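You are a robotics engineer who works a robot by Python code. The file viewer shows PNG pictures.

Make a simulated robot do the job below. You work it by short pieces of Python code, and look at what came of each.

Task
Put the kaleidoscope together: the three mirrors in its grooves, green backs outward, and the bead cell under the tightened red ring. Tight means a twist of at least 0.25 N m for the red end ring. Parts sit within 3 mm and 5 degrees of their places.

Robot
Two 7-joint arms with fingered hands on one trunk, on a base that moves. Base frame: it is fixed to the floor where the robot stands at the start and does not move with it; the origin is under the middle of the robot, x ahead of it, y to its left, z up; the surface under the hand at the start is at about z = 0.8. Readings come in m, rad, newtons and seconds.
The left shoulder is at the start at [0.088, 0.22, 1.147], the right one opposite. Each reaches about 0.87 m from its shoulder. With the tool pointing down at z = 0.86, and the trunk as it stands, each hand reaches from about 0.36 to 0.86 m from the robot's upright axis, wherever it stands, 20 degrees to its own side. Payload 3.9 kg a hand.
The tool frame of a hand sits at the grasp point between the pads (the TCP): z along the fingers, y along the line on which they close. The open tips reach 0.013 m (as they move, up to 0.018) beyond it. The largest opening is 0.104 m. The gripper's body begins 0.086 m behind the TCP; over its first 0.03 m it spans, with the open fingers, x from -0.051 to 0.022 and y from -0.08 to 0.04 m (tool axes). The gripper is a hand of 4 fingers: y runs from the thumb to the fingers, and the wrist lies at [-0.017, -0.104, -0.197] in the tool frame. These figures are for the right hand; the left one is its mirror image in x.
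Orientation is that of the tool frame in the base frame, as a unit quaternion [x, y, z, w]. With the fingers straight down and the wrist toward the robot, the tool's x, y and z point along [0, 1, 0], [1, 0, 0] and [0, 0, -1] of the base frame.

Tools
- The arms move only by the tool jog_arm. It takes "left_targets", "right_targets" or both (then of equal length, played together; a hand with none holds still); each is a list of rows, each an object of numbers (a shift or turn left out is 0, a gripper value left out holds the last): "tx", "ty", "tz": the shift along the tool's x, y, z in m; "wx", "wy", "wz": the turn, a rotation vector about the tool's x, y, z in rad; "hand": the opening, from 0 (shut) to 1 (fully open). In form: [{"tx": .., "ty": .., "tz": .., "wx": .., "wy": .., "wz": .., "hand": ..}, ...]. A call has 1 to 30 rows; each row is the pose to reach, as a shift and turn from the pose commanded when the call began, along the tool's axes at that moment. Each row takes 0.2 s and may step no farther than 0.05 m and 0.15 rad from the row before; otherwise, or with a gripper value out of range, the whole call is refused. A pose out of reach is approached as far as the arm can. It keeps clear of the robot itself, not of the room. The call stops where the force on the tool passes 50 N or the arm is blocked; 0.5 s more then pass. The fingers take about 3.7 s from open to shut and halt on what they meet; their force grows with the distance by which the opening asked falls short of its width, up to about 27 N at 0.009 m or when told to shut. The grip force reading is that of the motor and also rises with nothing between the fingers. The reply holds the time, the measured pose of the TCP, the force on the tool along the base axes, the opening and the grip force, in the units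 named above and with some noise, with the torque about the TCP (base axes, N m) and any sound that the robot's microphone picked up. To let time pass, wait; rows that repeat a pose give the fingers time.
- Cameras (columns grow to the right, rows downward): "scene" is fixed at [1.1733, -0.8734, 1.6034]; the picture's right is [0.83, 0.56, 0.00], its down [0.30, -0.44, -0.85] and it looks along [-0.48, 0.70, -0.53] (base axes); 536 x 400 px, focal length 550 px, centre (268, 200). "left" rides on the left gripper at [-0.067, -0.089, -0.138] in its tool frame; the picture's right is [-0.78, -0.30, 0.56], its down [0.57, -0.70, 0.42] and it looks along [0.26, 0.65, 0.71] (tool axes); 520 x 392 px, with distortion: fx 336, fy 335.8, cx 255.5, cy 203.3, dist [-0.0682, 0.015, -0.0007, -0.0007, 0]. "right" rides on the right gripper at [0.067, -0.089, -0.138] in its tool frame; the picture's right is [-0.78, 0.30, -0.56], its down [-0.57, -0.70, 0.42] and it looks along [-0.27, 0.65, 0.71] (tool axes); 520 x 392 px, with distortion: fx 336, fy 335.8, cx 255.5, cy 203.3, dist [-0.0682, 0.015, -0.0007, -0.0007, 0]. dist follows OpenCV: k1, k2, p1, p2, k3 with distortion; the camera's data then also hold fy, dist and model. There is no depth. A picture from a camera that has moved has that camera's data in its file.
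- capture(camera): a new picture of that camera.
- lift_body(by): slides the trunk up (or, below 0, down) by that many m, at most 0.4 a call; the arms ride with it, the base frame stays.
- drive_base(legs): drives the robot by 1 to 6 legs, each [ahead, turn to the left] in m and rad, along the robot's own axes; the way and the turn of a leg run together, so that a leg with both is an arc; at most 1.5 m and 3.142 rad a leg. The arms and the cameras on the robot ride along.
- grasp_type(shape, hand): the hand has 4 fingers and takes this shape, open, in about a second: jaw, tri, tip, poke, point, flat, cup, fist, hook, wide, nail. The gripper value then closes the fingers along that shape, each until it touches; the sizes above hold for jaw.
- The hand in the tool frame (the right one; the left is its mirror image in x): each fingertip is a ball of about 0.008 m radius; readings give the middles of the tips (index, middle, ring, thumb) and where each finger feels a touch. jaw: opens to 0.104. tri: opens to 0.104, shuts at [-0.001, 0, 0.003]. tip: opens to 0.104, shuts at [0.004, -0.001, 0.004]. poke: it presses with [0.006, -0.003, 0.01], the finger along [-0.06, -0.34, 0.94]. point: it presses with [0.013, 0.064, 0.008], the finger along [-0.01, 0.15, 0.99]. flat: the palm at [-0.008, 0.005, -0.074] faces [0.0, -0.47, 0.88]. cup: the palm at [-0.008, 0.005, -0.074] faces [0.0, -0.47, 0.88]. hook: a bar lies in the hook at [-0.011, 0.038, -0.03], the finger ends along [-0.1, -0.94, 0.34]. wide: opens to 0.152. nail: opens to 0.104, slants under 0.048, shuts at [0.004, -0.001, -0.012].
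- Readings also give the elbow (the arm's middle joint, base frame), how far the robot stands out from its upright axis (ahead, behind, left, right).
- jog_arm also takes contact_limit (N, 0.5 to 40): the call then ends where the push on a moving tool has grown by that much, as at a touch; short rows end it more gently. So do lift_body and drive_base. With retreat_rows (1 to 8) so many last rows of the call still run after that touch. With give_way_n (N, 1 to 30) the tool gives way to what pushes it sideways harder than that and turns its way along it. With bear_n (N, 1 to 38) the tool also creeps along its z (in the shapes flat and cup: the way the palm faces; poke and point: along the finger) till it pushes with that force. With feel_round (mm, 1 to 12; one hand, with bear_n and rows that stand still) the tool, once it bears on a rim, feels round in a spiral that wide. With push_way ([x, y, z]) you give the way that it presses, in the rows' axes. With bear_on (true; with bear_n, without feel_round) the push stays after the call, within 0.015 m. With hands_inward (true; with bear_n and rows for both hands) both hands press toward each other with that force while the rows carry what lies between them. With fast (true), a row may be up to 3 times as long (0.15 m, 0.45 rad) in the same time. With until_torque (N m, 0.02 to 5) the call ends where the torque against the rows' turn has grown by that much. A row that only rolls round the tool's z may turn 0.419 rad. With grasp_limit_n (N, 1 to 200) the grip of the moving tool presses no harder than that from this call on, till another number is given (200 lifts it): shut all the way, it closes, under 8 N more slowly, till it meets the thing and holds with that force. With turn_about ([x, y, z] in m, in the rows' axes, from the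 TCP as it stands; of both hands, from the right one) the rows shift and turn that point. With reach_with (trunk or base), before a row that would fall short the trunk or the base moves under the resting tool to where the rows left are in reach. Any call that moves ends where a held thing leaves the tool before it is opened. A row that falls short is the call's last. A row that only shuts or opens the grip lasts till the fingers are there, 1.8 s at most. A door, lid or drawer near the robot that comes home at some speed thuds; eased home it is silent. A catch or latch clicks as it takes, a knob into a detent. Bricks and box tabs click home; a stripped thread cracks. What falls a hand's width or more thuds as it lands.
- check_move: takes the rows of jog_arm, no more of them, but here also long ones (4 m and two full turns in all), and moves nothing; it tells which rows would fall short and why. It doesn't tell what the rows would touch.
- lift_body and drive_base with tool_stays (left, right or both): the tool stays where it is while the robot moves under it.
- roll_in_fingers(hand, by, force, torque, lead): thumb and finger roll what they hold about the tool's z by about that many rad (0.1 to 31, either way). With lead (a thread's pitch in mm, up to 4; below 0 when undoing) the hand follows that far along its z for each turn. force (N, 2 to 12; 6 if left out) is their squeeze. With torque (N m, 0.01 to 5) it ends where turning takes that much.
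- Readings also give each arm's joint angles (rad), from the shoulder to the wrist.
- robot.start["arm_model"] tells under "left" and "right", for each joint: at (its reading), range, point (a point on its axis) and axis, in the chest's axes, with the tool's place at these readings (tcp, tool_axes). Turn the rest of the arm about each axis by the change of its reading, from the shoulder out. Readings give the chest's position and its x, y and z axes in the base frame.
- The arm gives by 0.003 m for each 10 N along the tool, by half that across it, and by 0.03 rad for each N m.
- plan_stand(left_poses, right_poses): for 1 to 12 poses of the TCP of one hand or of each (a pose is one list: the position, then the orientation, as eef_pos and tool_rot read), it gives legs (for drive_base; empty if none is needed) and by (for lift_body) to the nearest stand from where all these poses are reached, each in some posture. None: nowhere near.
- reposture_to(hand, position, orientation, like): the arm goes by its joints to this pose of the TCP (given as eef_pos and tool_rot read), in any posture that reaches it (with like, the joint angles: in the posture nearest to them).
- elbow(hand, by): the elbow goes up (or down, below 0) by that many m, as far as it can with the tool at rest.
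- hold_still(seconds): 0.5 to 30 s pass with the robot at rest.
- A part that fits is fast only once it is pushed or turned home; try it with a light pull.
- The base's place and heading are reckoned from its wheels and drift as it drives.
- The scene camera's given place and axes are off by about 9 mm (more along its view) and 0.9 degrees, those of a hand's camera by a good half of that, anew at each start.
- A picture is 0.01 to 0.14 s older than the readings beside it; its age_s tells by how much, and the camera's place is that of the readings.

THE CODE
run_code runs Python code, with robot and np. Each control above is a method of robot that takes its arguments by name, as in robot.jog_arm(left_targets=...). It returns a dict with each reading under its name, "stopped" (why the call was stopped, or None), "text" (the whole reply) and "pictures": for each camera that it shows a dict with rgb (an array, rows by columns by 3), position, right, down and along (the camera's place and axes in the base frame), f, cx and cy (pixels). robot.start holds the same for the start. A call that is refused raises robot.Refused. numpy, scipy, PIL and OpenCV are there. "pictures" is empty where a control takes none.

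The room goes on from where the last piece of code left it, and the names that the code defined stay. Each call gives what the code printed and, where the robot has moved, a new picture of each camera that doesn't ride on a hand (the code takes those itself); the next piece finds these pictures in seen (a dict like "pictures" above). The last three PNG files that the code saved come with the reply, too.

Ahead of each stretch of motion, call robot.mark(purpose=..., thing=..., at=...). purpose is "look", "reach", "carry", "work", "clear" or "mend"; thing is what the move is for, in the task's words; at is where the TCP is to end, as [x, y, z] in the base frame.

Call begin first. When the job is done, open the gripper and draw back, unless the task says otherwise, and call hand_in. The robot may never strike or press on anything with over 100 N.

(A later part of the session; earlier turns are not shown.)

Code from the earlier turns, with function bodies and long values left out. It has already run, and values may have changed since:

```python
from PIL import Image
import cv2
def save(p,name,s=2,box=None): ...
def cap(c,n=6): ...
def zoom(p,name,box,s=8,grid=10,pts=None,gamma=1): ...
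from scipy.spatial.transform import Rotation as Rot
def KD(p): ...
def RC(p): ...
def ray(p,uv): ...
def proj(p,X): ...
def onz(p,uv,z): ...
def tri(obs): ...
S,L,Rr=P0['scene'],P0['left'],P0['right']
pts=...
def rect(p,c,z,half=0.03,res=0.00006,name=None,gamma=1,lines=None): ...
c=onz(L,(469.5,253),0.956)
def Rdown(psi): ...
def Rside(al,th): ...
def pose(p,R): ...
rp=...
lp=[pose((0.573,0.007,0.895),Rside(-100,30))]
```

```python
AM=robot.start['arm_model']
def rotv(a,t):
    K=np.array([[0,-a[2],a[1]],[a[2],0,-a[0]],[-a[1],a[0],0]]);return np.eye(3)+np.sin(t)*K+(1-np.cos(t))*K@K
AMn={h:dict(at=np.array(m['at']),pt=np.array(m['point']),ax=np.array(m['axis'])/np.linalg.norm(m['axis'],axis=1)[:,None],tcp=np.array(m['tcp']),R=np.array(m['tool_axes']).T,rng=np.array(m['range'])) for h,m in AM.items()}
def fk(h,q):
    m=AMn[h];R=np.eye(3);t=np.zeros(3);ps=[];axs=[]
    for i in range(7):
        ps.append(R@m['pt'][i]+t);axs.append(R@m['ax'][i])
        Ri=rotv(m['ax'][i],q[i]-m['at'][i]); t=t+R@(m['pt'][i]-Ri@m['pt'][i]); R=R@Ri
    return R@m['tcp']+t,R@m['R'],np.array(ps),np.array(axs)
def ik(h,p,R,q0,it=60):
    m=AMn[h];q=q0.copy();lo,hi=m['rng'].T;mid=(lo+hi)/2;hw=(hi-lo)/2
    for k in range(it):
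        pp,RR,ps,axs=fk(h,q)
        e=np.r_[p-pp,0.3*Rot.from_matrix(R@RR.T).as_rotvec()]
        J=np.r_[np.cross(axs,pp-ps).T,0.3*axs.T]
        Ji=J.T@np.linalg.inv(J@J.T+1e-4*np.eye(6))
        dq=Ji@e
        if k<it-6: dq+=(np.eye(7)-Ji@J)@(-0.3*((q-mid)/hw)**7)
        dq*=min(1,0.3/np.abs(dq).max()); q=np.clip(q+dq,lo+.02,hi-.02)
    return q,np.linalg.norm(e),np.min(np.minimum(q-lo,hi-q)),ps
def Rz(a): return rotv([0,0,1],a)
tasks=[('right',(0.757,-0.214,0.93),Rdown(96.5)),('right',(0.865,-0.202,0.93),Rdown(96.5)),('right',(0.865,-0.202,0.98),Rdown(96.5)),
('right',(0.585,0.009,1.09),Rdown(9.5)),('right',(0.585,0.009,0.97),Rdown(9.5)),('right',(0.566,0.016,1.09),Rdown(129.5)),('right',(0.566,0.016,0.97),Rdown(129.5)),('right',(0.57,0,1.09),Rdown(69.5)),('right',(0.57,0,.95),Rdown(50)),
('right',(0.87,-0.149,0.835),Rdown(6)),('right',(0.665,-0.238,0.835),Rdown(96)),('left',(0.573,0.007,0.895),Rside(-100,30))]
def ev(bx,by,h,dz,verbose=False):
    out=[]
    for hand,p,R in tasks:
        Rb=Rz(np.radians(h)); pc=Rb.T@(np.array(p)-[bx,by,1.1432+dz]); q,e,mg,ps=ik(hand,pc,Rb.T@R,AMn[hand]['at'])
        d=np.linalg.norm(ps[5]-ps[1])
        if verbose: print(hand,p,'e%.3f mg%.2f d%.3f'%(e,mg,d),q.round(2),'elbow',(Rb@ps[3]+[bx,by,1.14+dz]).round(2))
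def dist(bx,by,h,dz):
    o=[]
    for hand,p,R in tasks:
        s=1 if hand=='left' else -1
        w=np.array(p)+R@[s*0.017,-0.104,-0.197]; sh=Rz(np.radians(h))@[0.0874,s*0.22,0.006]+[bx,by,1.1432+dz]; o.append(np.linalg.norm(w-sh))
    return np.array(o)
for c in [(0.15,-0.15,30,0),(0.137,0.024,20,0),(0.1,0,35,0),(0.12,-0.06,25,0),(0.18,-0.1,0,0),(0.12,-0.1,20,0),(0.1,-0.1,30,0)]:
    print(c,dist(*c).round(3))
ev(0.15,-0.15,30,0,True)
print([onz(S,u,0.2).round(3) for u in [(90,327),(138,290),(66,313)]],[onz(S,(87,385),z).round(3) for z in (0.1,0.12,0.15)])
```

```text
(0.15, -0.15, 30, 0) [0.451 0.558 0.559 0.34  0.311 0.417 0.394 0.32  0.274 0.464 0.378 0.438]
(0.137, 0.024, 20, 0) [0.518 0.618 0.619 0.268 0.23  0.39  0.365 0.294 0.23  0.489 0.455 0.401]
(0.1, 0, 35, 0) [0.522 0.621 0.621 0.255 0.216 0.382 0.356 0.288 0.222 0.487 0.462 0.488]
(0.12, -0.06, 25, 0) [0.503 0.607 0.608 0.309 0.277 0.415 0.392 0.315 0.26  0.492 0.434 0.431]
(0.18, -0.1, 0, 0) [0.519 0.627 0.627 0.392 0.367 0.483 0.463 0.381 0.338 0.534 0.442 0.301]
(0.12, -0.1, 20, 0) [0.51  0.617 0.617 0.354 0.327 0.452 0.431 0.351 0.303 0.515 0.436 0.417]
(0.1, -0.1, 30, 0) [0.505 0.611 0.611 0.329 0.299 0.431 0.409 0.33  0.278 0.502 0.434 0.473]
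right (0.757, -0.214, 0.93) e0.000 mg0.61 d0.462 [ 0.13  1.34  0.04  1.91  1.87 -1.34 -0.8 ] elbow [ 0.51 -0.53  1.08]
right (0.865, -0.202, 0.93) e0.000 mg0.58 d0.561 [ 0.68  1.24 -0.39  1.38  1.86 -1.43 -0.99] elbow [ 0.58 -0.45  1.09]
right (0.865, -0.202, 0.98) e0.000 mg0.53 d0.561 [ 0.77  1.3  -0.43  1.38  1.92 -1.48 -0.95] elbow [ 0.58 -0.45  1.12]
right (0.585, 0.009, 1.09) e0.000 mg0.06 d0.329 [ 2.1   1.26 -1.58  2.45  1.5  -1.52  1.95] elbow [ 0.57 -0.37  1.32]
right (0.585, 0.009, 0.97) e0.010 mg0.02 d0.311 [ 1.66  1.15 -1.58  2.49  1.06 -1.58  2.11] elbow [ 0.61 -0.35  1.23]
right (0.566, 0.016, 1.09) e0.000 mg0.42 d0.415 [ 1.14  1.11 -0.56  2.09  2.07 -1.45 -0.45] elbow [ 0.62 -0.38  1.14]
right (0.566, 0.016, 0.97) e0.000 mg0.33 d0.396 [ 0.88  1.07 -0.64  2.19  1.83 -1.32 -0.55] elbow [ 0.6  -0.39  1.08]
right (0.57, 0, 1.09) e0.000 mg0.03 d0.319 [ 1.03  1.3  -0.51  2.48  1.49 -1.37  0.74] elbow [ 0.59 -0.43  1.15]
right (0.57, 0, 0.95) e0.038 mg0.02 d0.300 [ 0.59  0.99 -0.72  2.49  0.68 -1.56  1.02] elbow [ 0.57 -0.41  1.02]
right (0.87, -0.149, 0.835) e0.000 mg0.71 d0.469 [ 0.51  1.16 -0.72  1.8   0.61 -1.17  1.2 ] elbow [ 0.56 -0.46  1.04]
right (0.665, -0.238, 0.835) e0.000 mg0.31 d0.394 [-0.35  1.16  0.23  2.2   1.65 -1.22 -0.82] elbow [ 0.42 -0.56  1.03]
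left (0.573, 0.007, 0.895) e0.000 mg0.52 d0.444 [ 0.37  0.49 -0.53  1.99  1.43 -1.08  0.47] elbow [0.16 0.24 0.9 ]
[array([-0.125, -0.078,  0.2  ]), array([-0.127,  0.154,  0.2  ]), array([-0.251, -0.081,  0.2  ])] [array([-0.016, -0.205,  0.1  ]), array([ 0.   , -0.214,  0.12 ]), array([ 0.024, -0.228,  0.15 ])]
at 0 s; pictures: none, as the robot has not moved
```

```python
print(dist(0.14,-0.16,18,0).round(3),dist(0.14,-0.16,18,-0.06).round(3))
ev(0.14,-0.16,18,0,True)
print('cabinet foot',onz(Rr,(324,385),0),onz(Rr,(325,355),0))
print('bed',onz(Rr,(250,260),0.0),onz(Rr,(250,260),0.2))
zoom(Rr,'a.png',(200,180,520,392),3,20,gamma=.7)
zoom(S,'b.png',(0,0,536,400),2,50,gamma=.7)
print(onz(S,(40,258),0),onz(S,(0,292),0),onz(S,(245,190),0))
```

```text
[0.496 0.604 0.604 0.397 0.372 0.477 0.457 0.378 0.338 0.519 0.418 0.406] [0.497 0.605 0.61  0.421 0.38  0.498 0.464 0.404 0.343 0.508 0.406 0.385]
right (0.757, -0.214, 0.93) e0.000 mg0.66 d0.499 [ 0.72  1.16 -0.5   1.73  1.81 -1.35 -0.79] elbow [ 0.51 -0.53  1.08]
right (0.865, -0.202, 0.93) e0.000 mg0.55 d0.604 [ 1.09  0.9  -0.71  1.07  1.8  -1.45 -1.07] elbow [ 0.56 -0.43  1.1 ]
right (0.865, -0.202, 0.98) e0.000 mg0.51 d0.603 [ 1.19  0.94 -0.74  1.07  1.86 -1.5  -1.03] elbow [ 0.57 -0.43  1.13]
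right (0.585, 0.009, 1.09) e0.000 mg0.28 d0.386 [ 2.1   0.95 -1.55  2.23  1.47 -1.44  1.88] elbow [ 0.53 -0.37  1.33]
right (0.585, 0.009, 0.97) e0.000 mg0.23 d0.367 [ 1.77  0.85 -1.6   2.29  1.08 -1.47  2.03] elbow [ 0.57 -0.36  1.24]
right (0.566, 0.016, 1.09) e0.000 mg0.55 d0.473 [ 1.37  0.8  -0.77  1.85  2.03 -1.46 -0.56] elbow [ 0.58 -0.38  1.16]
right (0.566, 0.016, 0.97) e0.000 mg0.58 d0.456 [ 1.15  0.78 -0.87  1.93  1.83 -1.33 -0.64] elbow [ 0.57 -0.39  1.09]
right (0.57, 0, 1.09) e0.000 mg0.23 d0.373 [ 1.35  1.04 -0.86  2.28  1.44 -1.29  0.67] elbow [ 0.57 -0.44  1.18]
right (0.57, 0, 0.95) e0.000 mg0.14 d0.337 [ 1.04  0.9  -1.08  2.37  0.79 -1.37  1.08] elbow [ 0.56 -0.43  1.08]
right (0.87, -0.149, 0.835) e0.000 mg0.83 d0.520 [ 0.85  0.84 -0.95  1.55  0.6  -1.17  1.12] elbow [ 0.54 -0.44  1.03]
right (0.665, -0.238, 0.835) e0.000 mg0.45 d0.427 [ 0.23  1.18 -0.32  2.07  1.64 -1.19 -0.77] elbow [ 0.43 -0.57  1.03]
left (0.573, 0.007, 0.895) e0.000 mg0.40 d0.415 [ 0.15  0.6  -0.3   2.12  1.44 -1.08  0.48] elbow [0.16 0.24 0.9 ]
cabinet foot [ 0.9701 -1.3749  0.    ] [ 1.1077 -1.3483  0.    ]
bed [ 1.3326 -0.7746  0.    ] [ 1.2004 -0.6868  0.2   ]
[-0.8531  0.2003  0.    ] [-0.7946 -0.045   0.    ] [-0.4249  1.2362  0.    ]
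at 0 s; pictures: a.png, b.png
```

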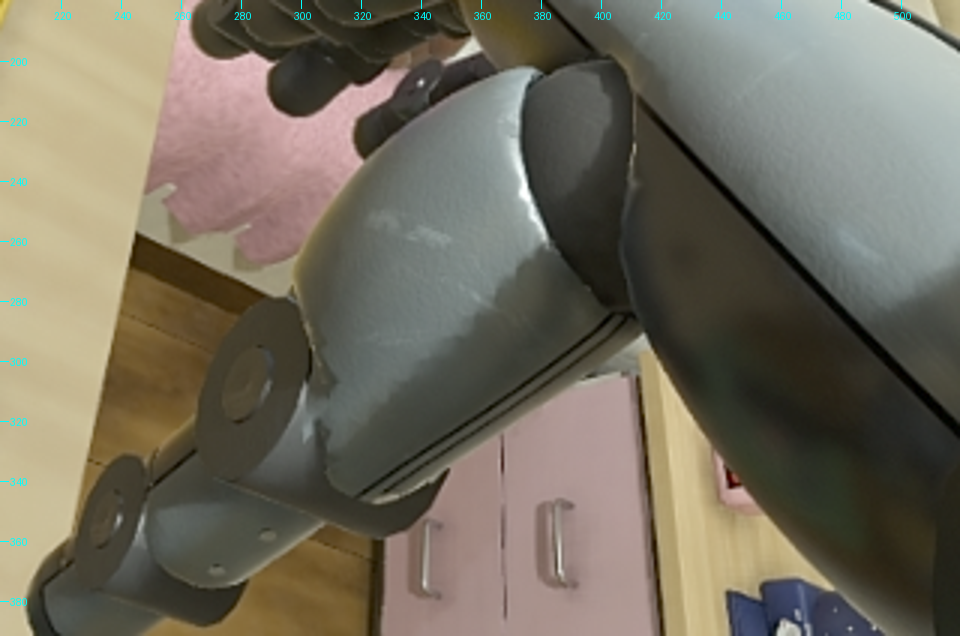

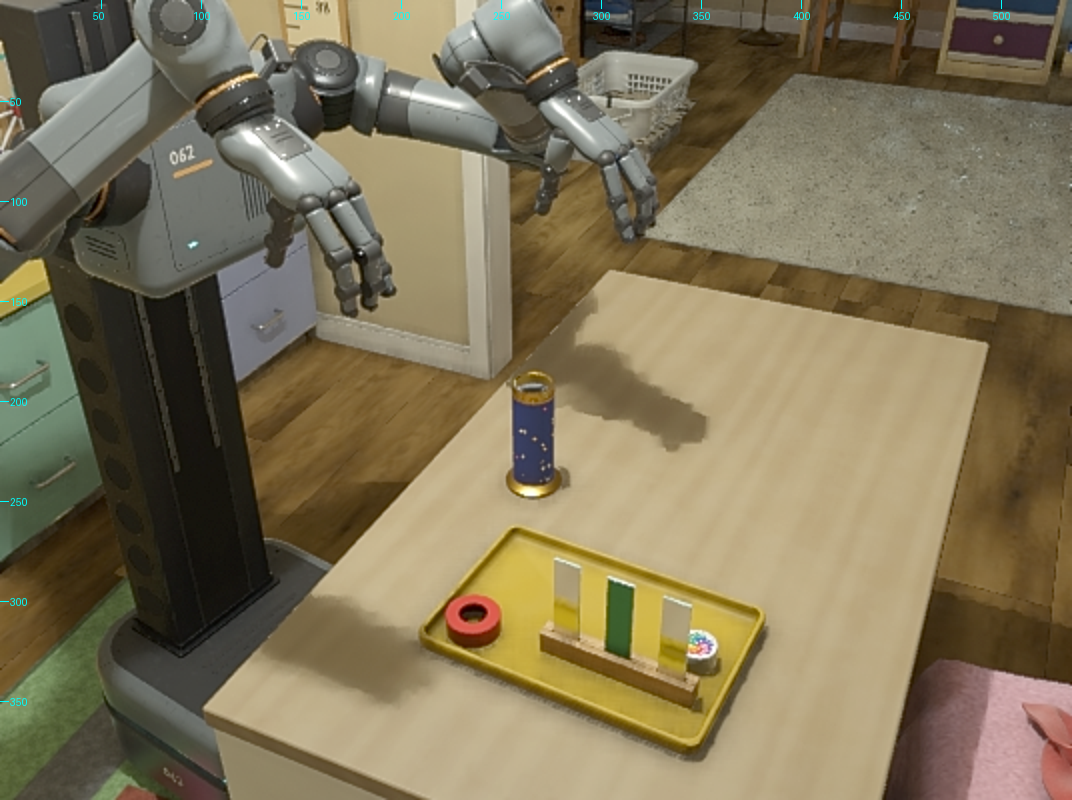

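```python
robot.mark(purpose='reach',thing='mirrors and kaleidoscope tube',at=[0.741,-0.239,1.183])
r=robot.drive_base(legs=[[0,-0.852],[0.2126,0],[0,1.166]])
print(r['text'])
P1={c:cap(c) for c in ['scene','left','right']}
save(P1['left'],'left.png');save(P1['right'],'right.png')
```

```text
clock: 7.2
left_eef_pos: [0.654, 0.1335, 1.1055]
left_tool_rot: [0.585, 0.811, 0.0, 0.001]
left_wrist_force: [-0.8, -0.8, -0.2]
left_ft_torque: [0.05, -0.01, -0.04]
left_opening: 0.1034
left_grasp_force: 0.1
left_shape: jaw
left_fingertips: [[-0.0118, 0.059, 0.003], [0.0109, 0.0608, 0.0038], [0.0351, 0.06, 0.0002], [-0.0005, -0.06, 0.0014]]
left_joint angles: [1.059, 0.791, -0.529, 2.032, 0.878, -1.88, 1.009]
left_elbow: [0.3392, 0.2913, 1.0821]
right_eef_pos: [0.7417, -0.2362, 1.1823]
right_tool_rot: [0.585, 0.811, 0.0, -0.001]
right_wrist_force: [0.9, 0.1, -0.7]
right_ft_torque: [-0.01, 0.03, 0.02]
right_opening: 0.1038
right_grasp_force: 0.1
right_shape: jaw
right_fingertips: [[0.0129, 0.0592, 0.0026], [-0.0107, 0.0598, 0.0042], [-0.0353, 0.0601, -0.0005], [0.0003, -0.0597, 0.0014]]
right_joint angles: [1.005, 1.292, -0.293, 2.059, 1.318, -1.759, 0.833]
right_elbow: [0.518, -0.5245, 1.1523]
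trunk travel left (down, up): [-0.589, 0.351]
robot x, y, heading: [0.1409, -0.1591, 0.321]
stands out: [0.657, 0.235, 0.446, 0.543]
chest position: [0.1404, -0.1597, 1.1411]
chest axes: [[0.9489, 0.3157, -0.0003], [-0.3157, 0.9489, -0.0003], [0.0002, 0.0003, 1.0]]
at 7 s; pictures: scene, left.png, right.png
```

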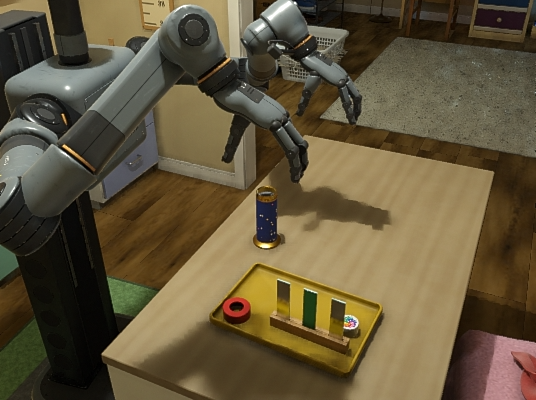

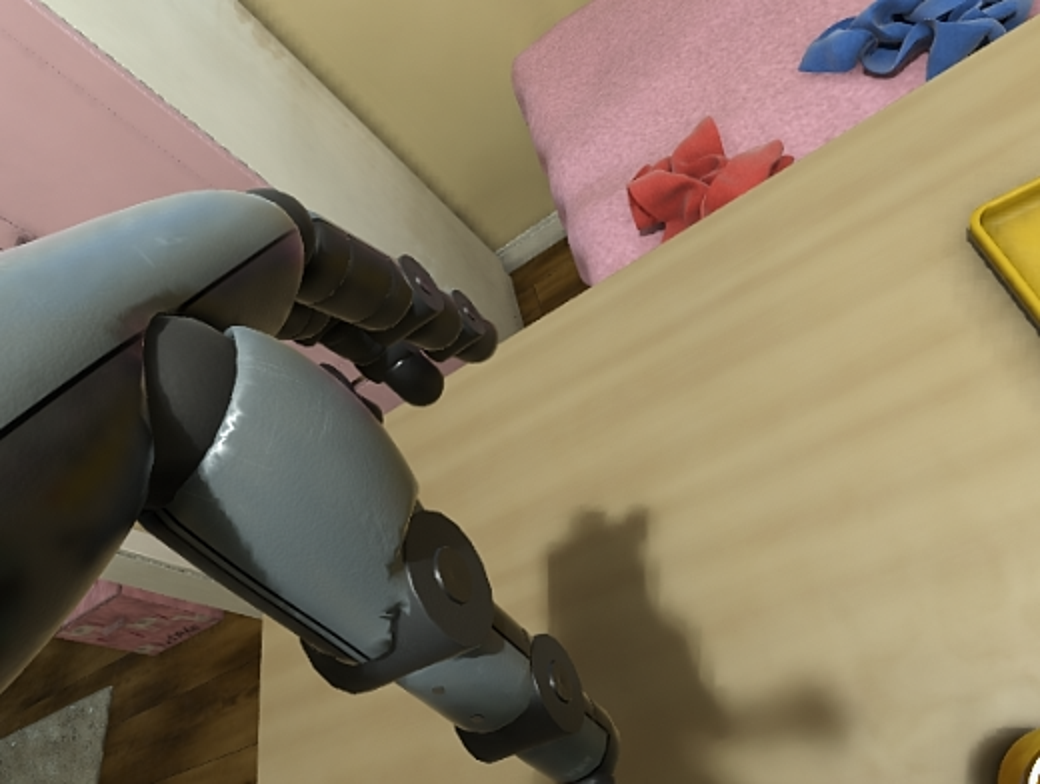

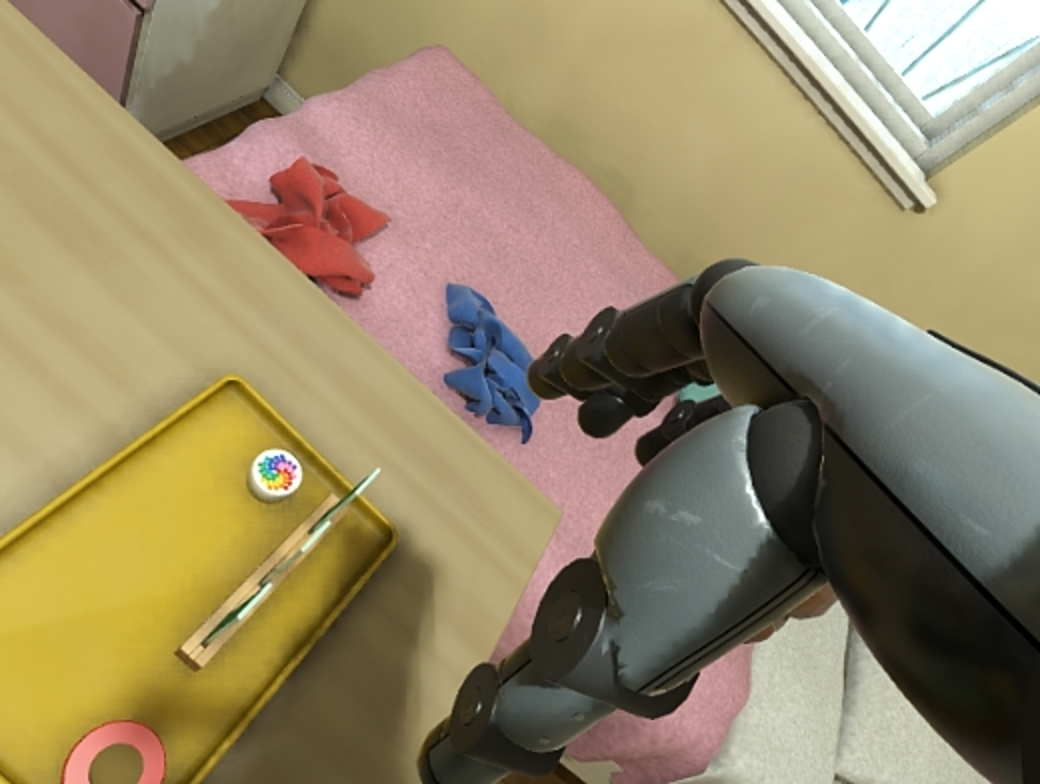

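```python
from scipy.spatial.transform import Slerp
CAMN={}
for h,s in (('left',-1),('right',1)):
    CAMN[h]=None
def meas(r,h): return np.array(r[h+'_eef_pos'],float),Rot.from_quat(r[h+'_tool_rot']).as_matrix()
CMD={h:meas(r,h) for h in ('left','right')}
OPEN={'left':1.,'right':1.}
def path(h,way,v=0.04,w=0.13,n=None,smooth=0):
    # way: list of (p,R[,opening]); returns list of (p,R,opening)
    ks=[(*CMD[h],OPEN[h])]
    for x in way: ks.append((np.array(x[0],float),x[1],x[2] if len(x)>2 else ks[-1][2]))
    c=[max(np.linalg.norm(b[0]-a[0])/v,np.linalg.norm(Rot.from_matrix(a[1].T@b[1]).as_rotvec())/w,1e-3) for a,b in zip(ks,ks[1:])]
    T=np.r_[0,np.cumsum(c)]; n=n or max(1,int(np.ceil(T[-1])))
    sl=Slerp(T,Rot.from_matrix([k[1] for k in ks])); out=[]
    for t in np.linspace(0,T[-1],n+1)[1:]:
        t=min(t,T[-1]); hw=min(smooth,t,T[-1]-t); ts=np.clip(t+np.linspace(-hw,hw,9),0,T[-1])
        out.append((np.array([np.interp(ts,T,[k[0][i] for k in ks]).mean() for i in range(3)]),sl(ts).mean().as_matrix(),float(np.interp(t,T,[k[2] for k in ks]))))
    return out
def rows(h,ps):
    p0,R0=CMD[h];out=[];last=OPEN[h]
    for p,R,o in ps:
        t=R0.T@(p-p0);w=Rot.from_matrix(R0.T@R).as_rotvec()
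        d=dict(zip(('tx','ty','tz','wx','wy','wz'),map(float,np.r_[t,w])))
        if abs(o-last)>1e-9: d['hand']=float(o)
        last=o; out.append(d)
    return out
LAST=r
def go(left=None,right=None,check=False,**kw):
    global LAST
    ps={h:p for h,p in (('left',left),('right',right)) if p is not None}
    a={h+'_targets':rows(h,p) for h,p in ps.items()}
    if check: print(robot.check_move(**a)['text']); return
    r=robot.jog_arm(**a,**kw); LAST=r
    for h,p in ps.items():
        OPEN[h]=p[-1][2]
        CMD[h]=meas(r,h) if (r['stopped'] or 'bear_n' in kw or 'give_way_n' in kw) else p[-1][:2]
        m=meas(r,h)
        print(h,'stop:',r['stopped'],'pos',m[0],'err',(m[0]-p[-1][0]),'rot err',Rot.from_matrix(m[1]@p[-1][1].T).as_rotvec(),'F',r[h+'_wrist_force'],'T',r[h+'_ft_torque'],'open',r[h+'_opening'],'grip',r[h+'_grasp_force'],'t',r['clock'])
    return r
RL=Rside(-100,30)
pl=path('left',[((0.586,0.08,0.935),RL,0.8)],n=12)
pr=path('right',[((0.757,-0.214,1.0),Rdown(96.5),0.4)],n=12)
go(pl,pr,check=True)
```

```text
every row is in reach
left fingertips at the last pose, as now bent (base frame): [[0.643, 0.061, 0.943], [0.646, 0.072, 0.923], [0.648, 0.087, 0.904], [0.527, 0.09, 0.934]]
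right fingertips at the last pose, as now bent (base frame): [[0.74, -0.157, 0.996], [0.762, -0.153, 0.995], [0.786, -0.15, 0.999], [0.765, -0.274, 0.998]]
at 7 s; pictures: scene
```

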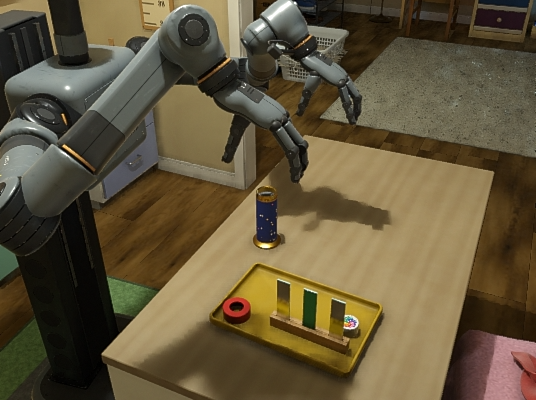

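```python
robot.mark(purpose='reach',thing='first mirror (right hand) and tube (left hand)',at=[0.757,-0.214,1.0])
r=robot.grasp_type(shape='tri',hand='left'); r=robot.grasp_type(shape='tri',hand='right')
print(r['left_fingertips'],r['right_fingertips'])
r=go(pl,pr)
print(r['text'])
P2={c:cap(c) for c in ['scene','left','right']}; R2=r
save(P2['left'],'left.png');save(P2['right'],'right.png')
print([robot.capture(camera='left')['pictures']['left']['position'] for i in range(4)])
```

```text
[[-0.0118, 0.059, 0.003], [0.0109, 0.0608, 0.0038], [0.0295, -0.0077, -0.0539], [-0.0005, -0.06, 0.0014]] [[0.0129, 0.0592, 0.0026], [-0.0107, 0.0598, 0.0042], [-0.0303, -0.0072, -0.0511], [0.0003, -0.0597, 0.0014]]
left stop: None pos [0.5867 0.0796 0.9349] err [ 0.0007 -0.0004 -0.0001] rot err [-0.0003  0.0051  0.0048] F [0.7, -0.5, 0.3] T [-0.03, -0.01, 0.0] open 0.0814 grip 0.0 t 12.5
right stop: None pos [ 0.7586 -0.2138  1.0005] err [0.0016 0.0002 0.0005] rot err [ 0.0022 -0.0039  0.0027] F [0.7, -1.3, 0.3] T [0.0, 0.0, -0.01] open 0.0409 grip 0.0 t 12.5
clock: 12.5
left_eef_pos: [0.5867, 0.0796, 0.9349]
left_tool_rot: [0.661, 0.559, -0.384, 0.321]
left_wrist_force: [0.7, -0.5, 0.3]
left_ft_torque: [-0.03, -0.01, 0.0]
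left_opening: 0.0814
left_grasp_force: 0.0
left_shape: tri
left_fingertips: [[-0.0115, 0.0491, 0.003], [0.0111, 0.0491, 0.0044], [0.0295, -0.0077, -0.0539], [0.0004, -0.0499, 0.0031]]
left_joint angles: [0.225, 0.593, -0.094, 2.011, 1.573, -1.276, 0.431]
left_elbow: [0.1812, 0.251, 0.9086]
right_eef_pos: [0.7586, -0.2138, 1.0005]
right_tool_rot: [-0.058, 0.998, 0.001, 0.002]
right_wrist_force: [0.7, -1.3, 0.3]
right_ft_torque: [0.0, 0.0, -0.01]
right_opening: 0.0409
right_grasp_force: 0.0
right_shape: tri
right_fingertips: [[0.0096, 0.0279, 0.0038], [-0.0105, 0.0284, 0.0039], [-0.0303, -0.0068, -0.0542], [0.0002, -0.0287, 0.0033]]
right_joint angles: [0.723, 1.026, -0.246, 1.733, 1.717, -1.602, -0.693]
right_elbow: [0.5188, -0.5029, 1.0575]
left joints allow a turn about the tool's z of: [1.92, -3.142]
right joints allow a turn about the tool's z of: [3.491, -2.269]
trunk travel left (down, up): [-0.589, 0.351]
robot x, y, heading: [0.1409, -0.1591, 0.321]
stands out: [0.622, 0.235, 0.453, 0.523]
chest position: [0.1403, -0.1601, 1.1413]
chest axes: [[0.9489, 0.3155, -0.0001], [-0.3155, 0.9489, 0.0001], [0.0001, -0.0001, 1.0]]
[array([0.5133, 0.1778, 1.0607]), array([0.5133, 0.1778, 1.0607]), array([0.5133, 0.1778, 1.0607]), array([0.5133, 0.1778, 1.0607])]
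at 13 s; pictures: scene, left.png, right.png
```

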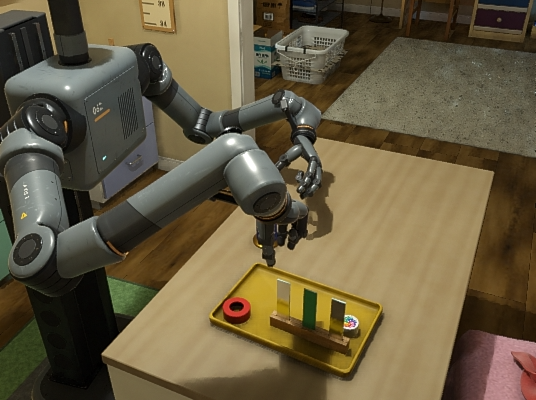

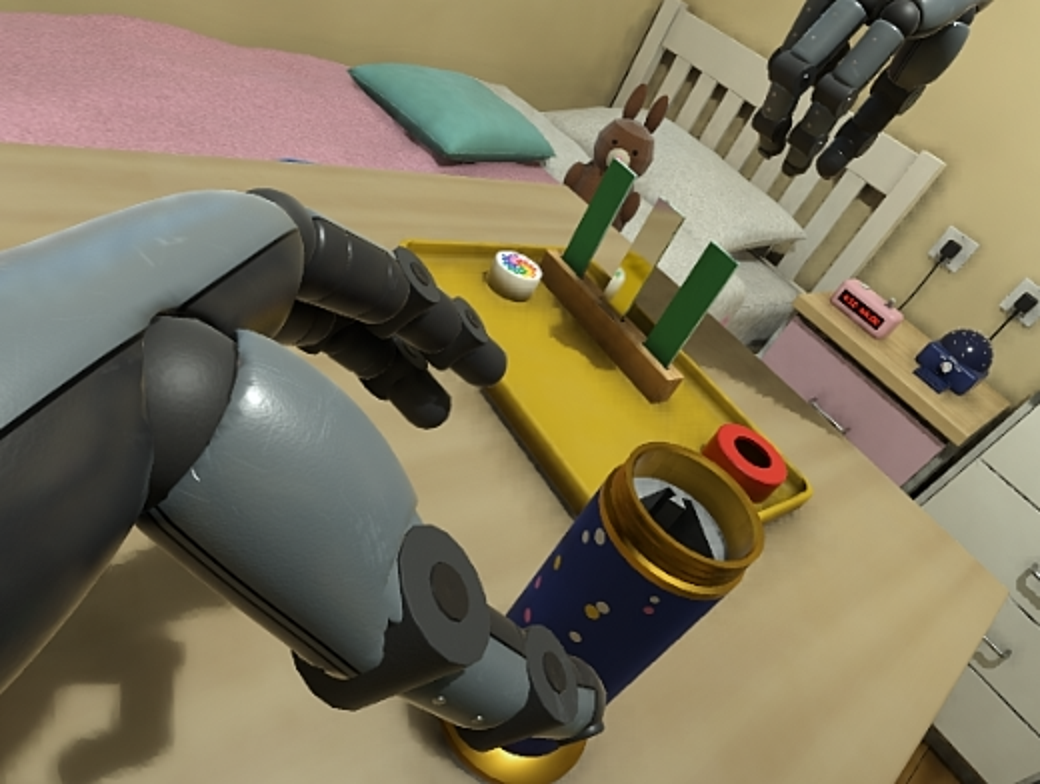

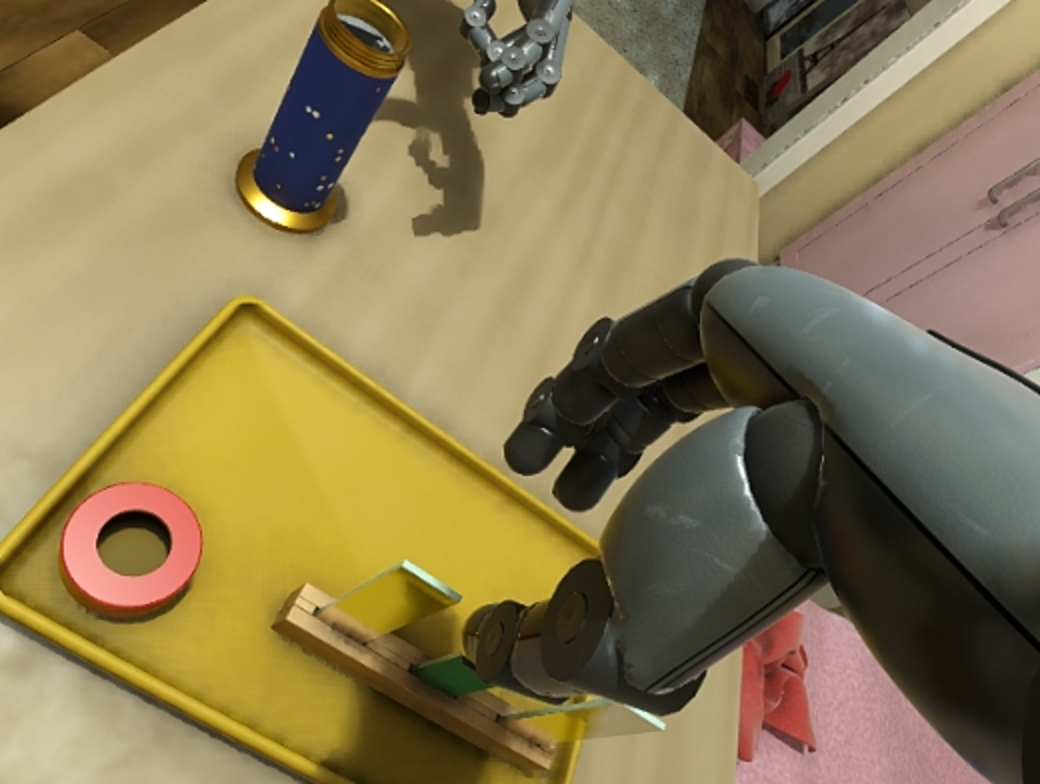

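```python
zoom(P2['left'],'a.png',(235,70,385,210),8,gamma=.8)
zoom(P2['left'],'b.png',(245,200,415,340),7,gamma=.7)
zoom(P2['right'],'c.png',(130,270,340,392),6,gamma=.8)
```

```text
at 13 s; pictures: a.png, b.png, c.png
```

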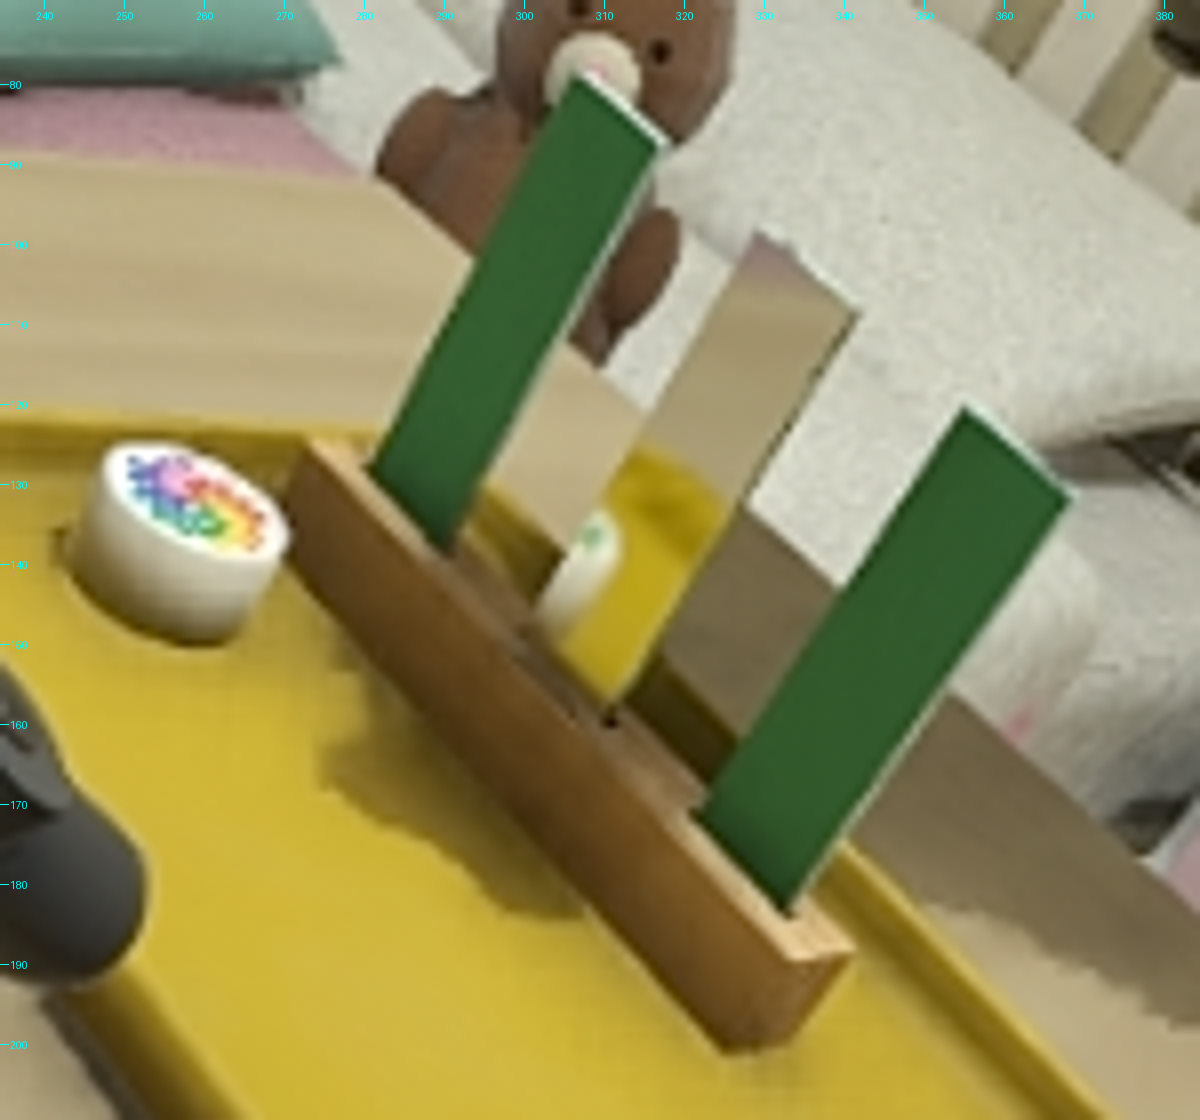

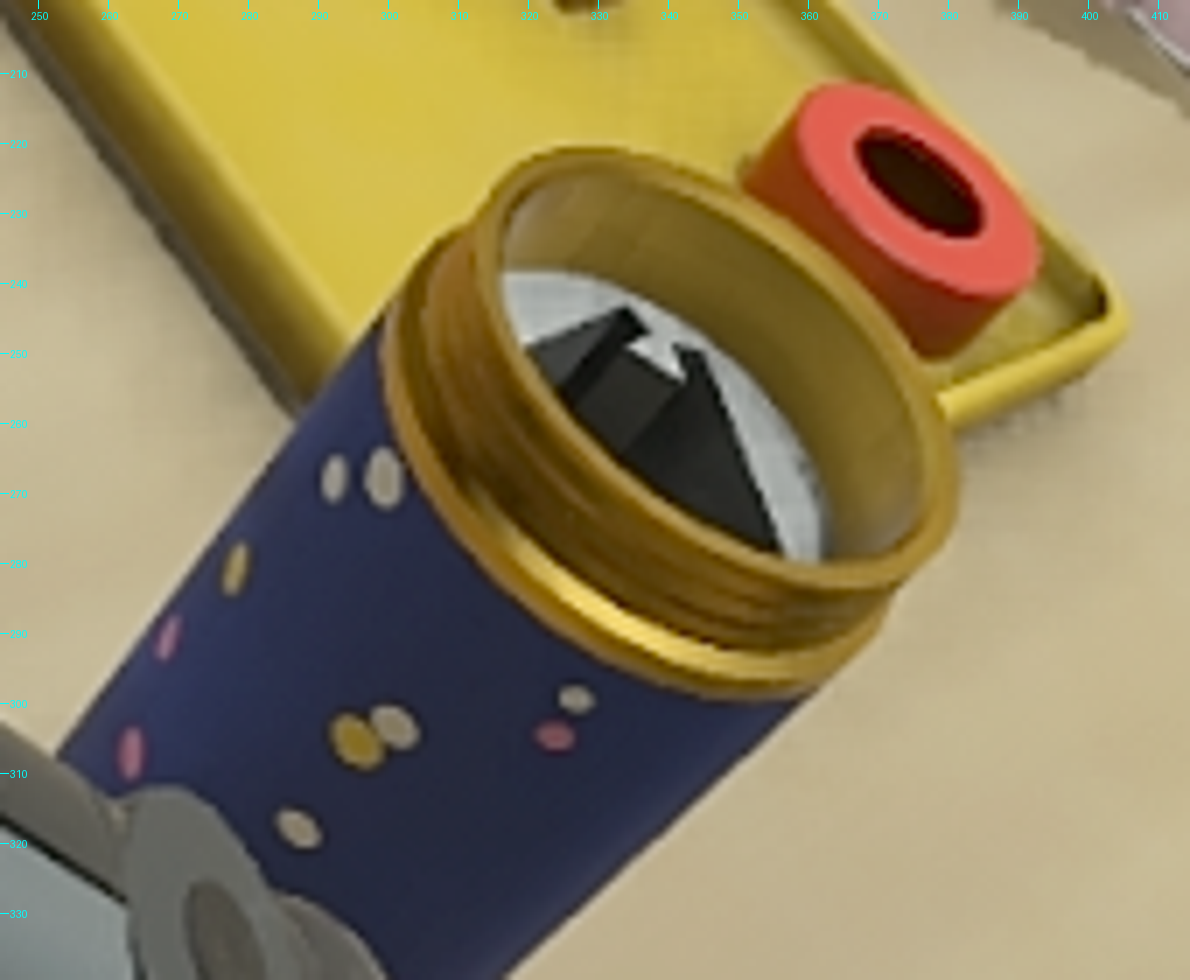

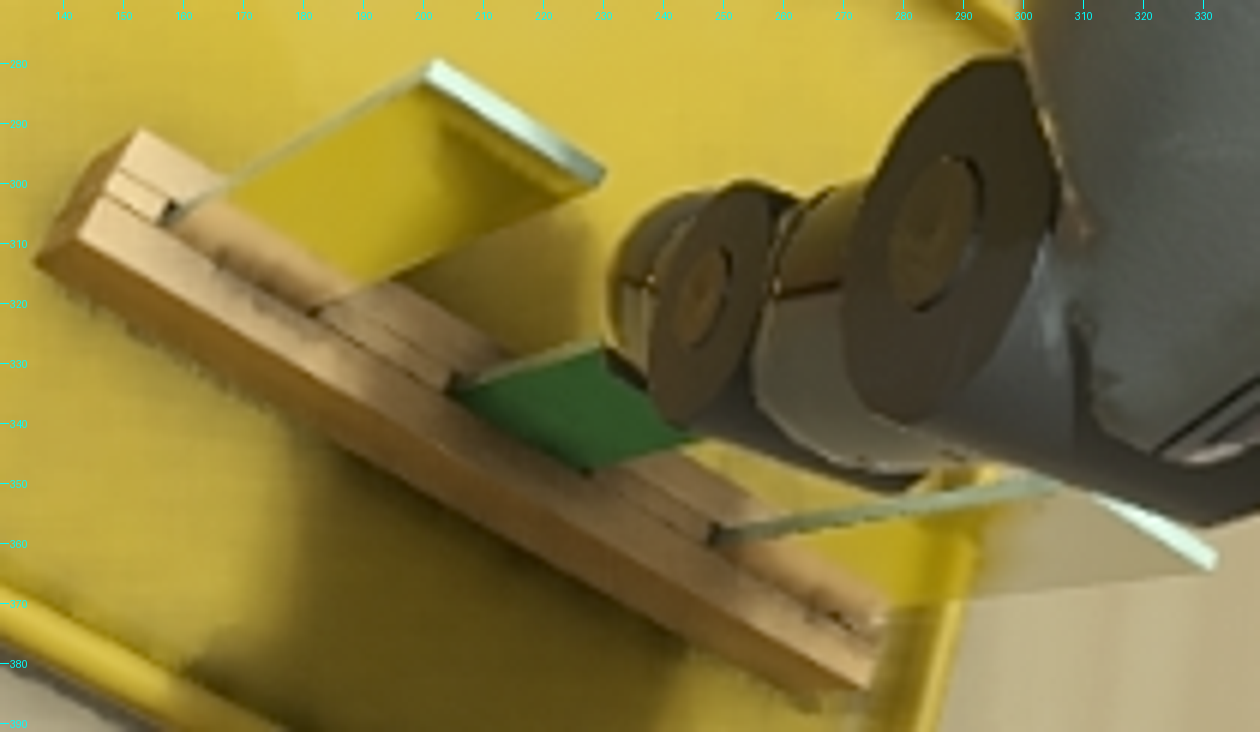

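```python
def tips(r,h):
    p,R=meas(r,h); return np.array(r[h+'_fingertips'])@R.T+p
def ballpts(p,X,rad=0.008,n=24):
    out=[]
    for x in X:
        d=x-p['position'];d/=np.linalg.norm(d);a=np.cross(d,[0,0,1.]);a/=np.linalg.norm(a);b=np.cross(d,a)
        t=np.linspace(0,2*np.pi,n,endpoint=False); out.append(proj(p,x+rad*(np.outer(np.cos(t),a)+np.outer(np.sin(t),b))))
    return np.vstack(out)
zoom(P2['right'],'a.png',(110,0,290,125),7,gamma=.7,pts=ballpts(P2['right'],tips(R2,'left')))
zoom(P2['right'],'b.png',(215,190,330,350),7,gamma=.6,pts=ballpts(P2['right'],tips(R2,'right')))
zoom(P2['left'],'c.png',(180,30,450,392),3,gamma=.6,pts=ballpts(P2['left'],np.r_[tips(R2,'right'),tips(R2,'left')]))
```

```text
at 13 s; pictures: a.png, b.png, c.png
```

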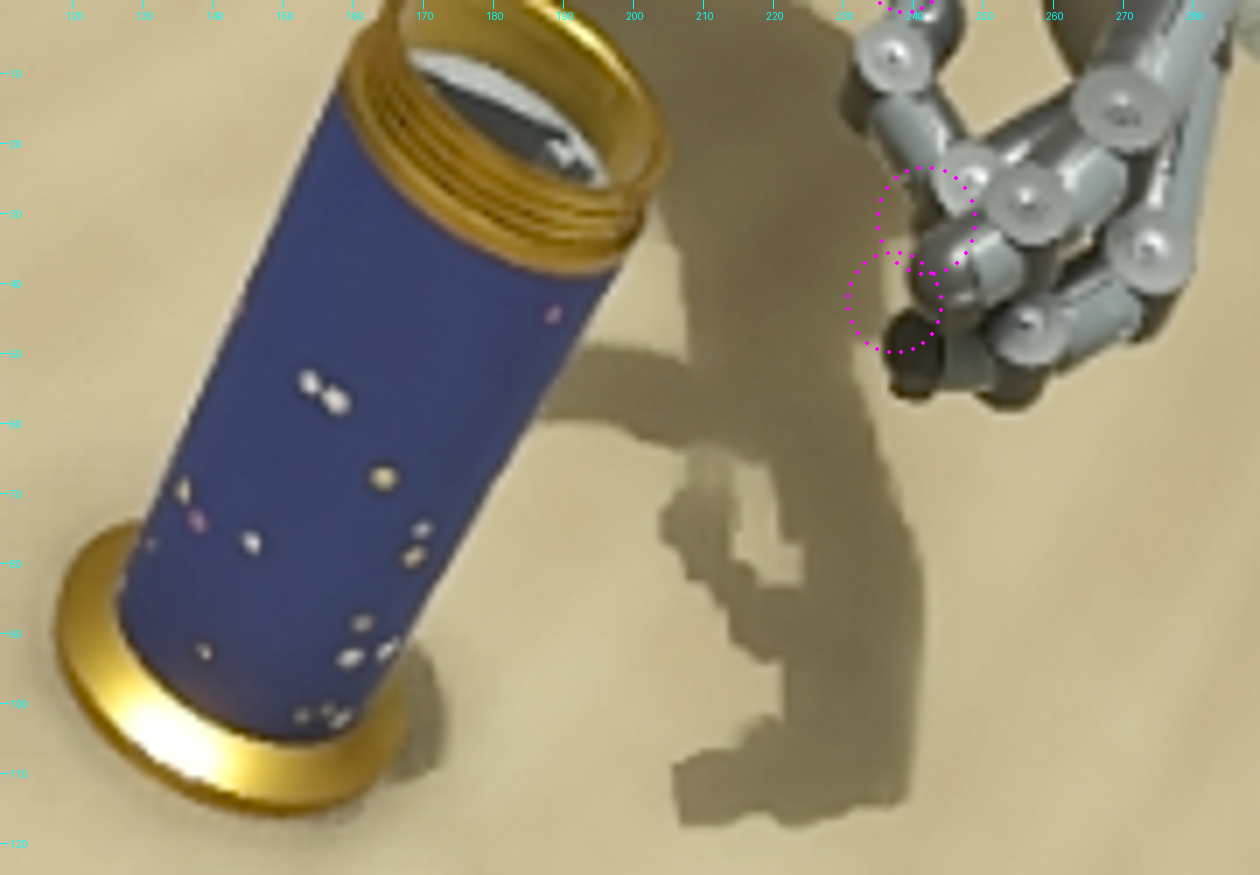

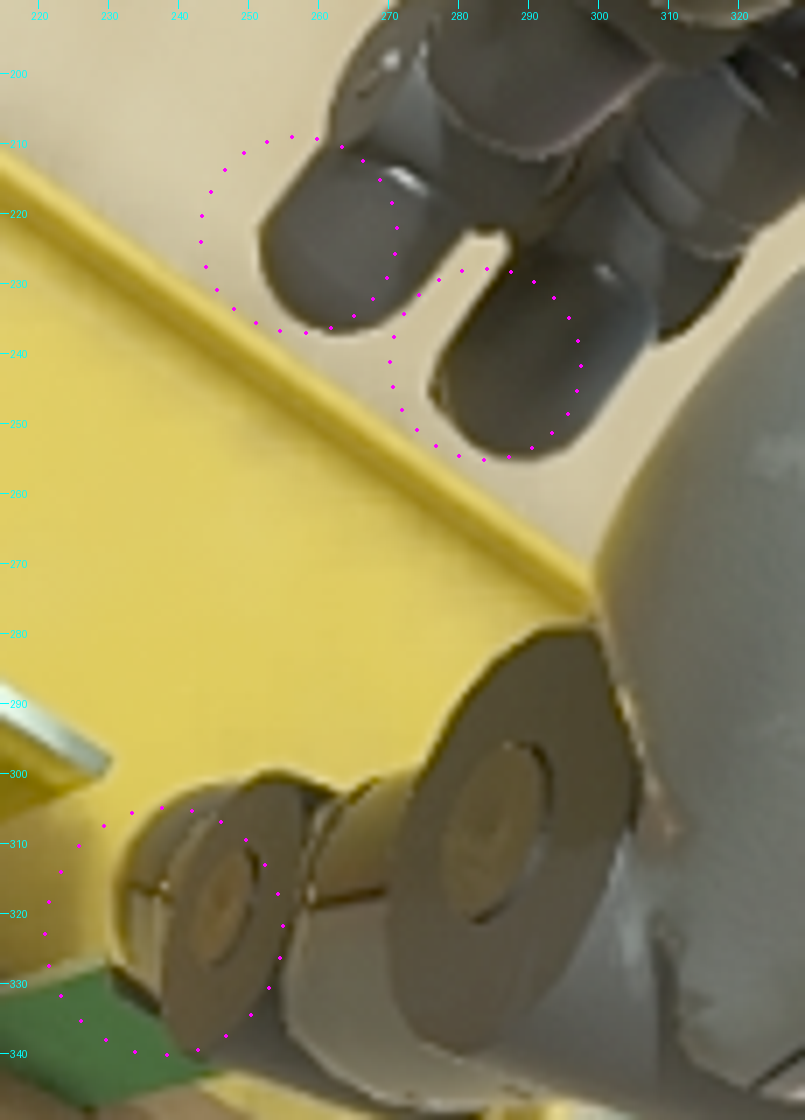

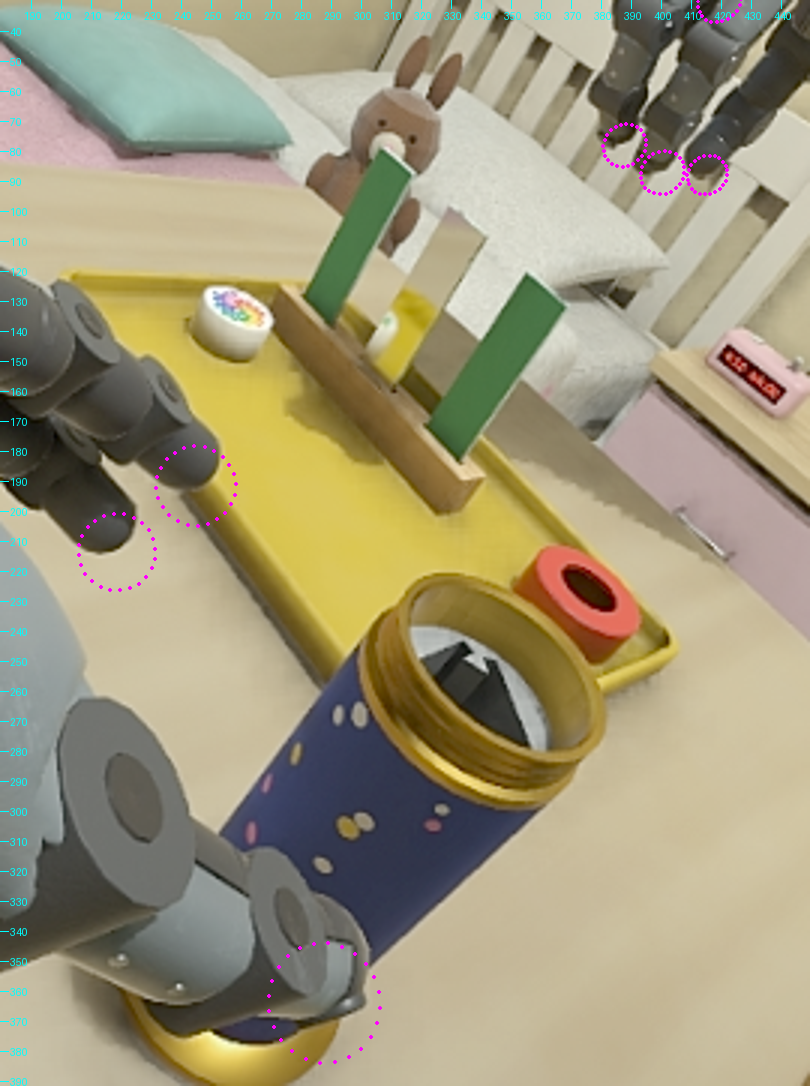

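```python
zoom(P1['right'],'a.png',(20,210,210,392),6,gamma=.8)
zoom(P2['right'],'b.png',(20,230,120,320),8,gamma=.8)
zoom(P2['left'],'c.png',(365,30,445,100),12,gamma=.6)
```

```text
at 13 s; pictures: a.png, b.png, c.png
```

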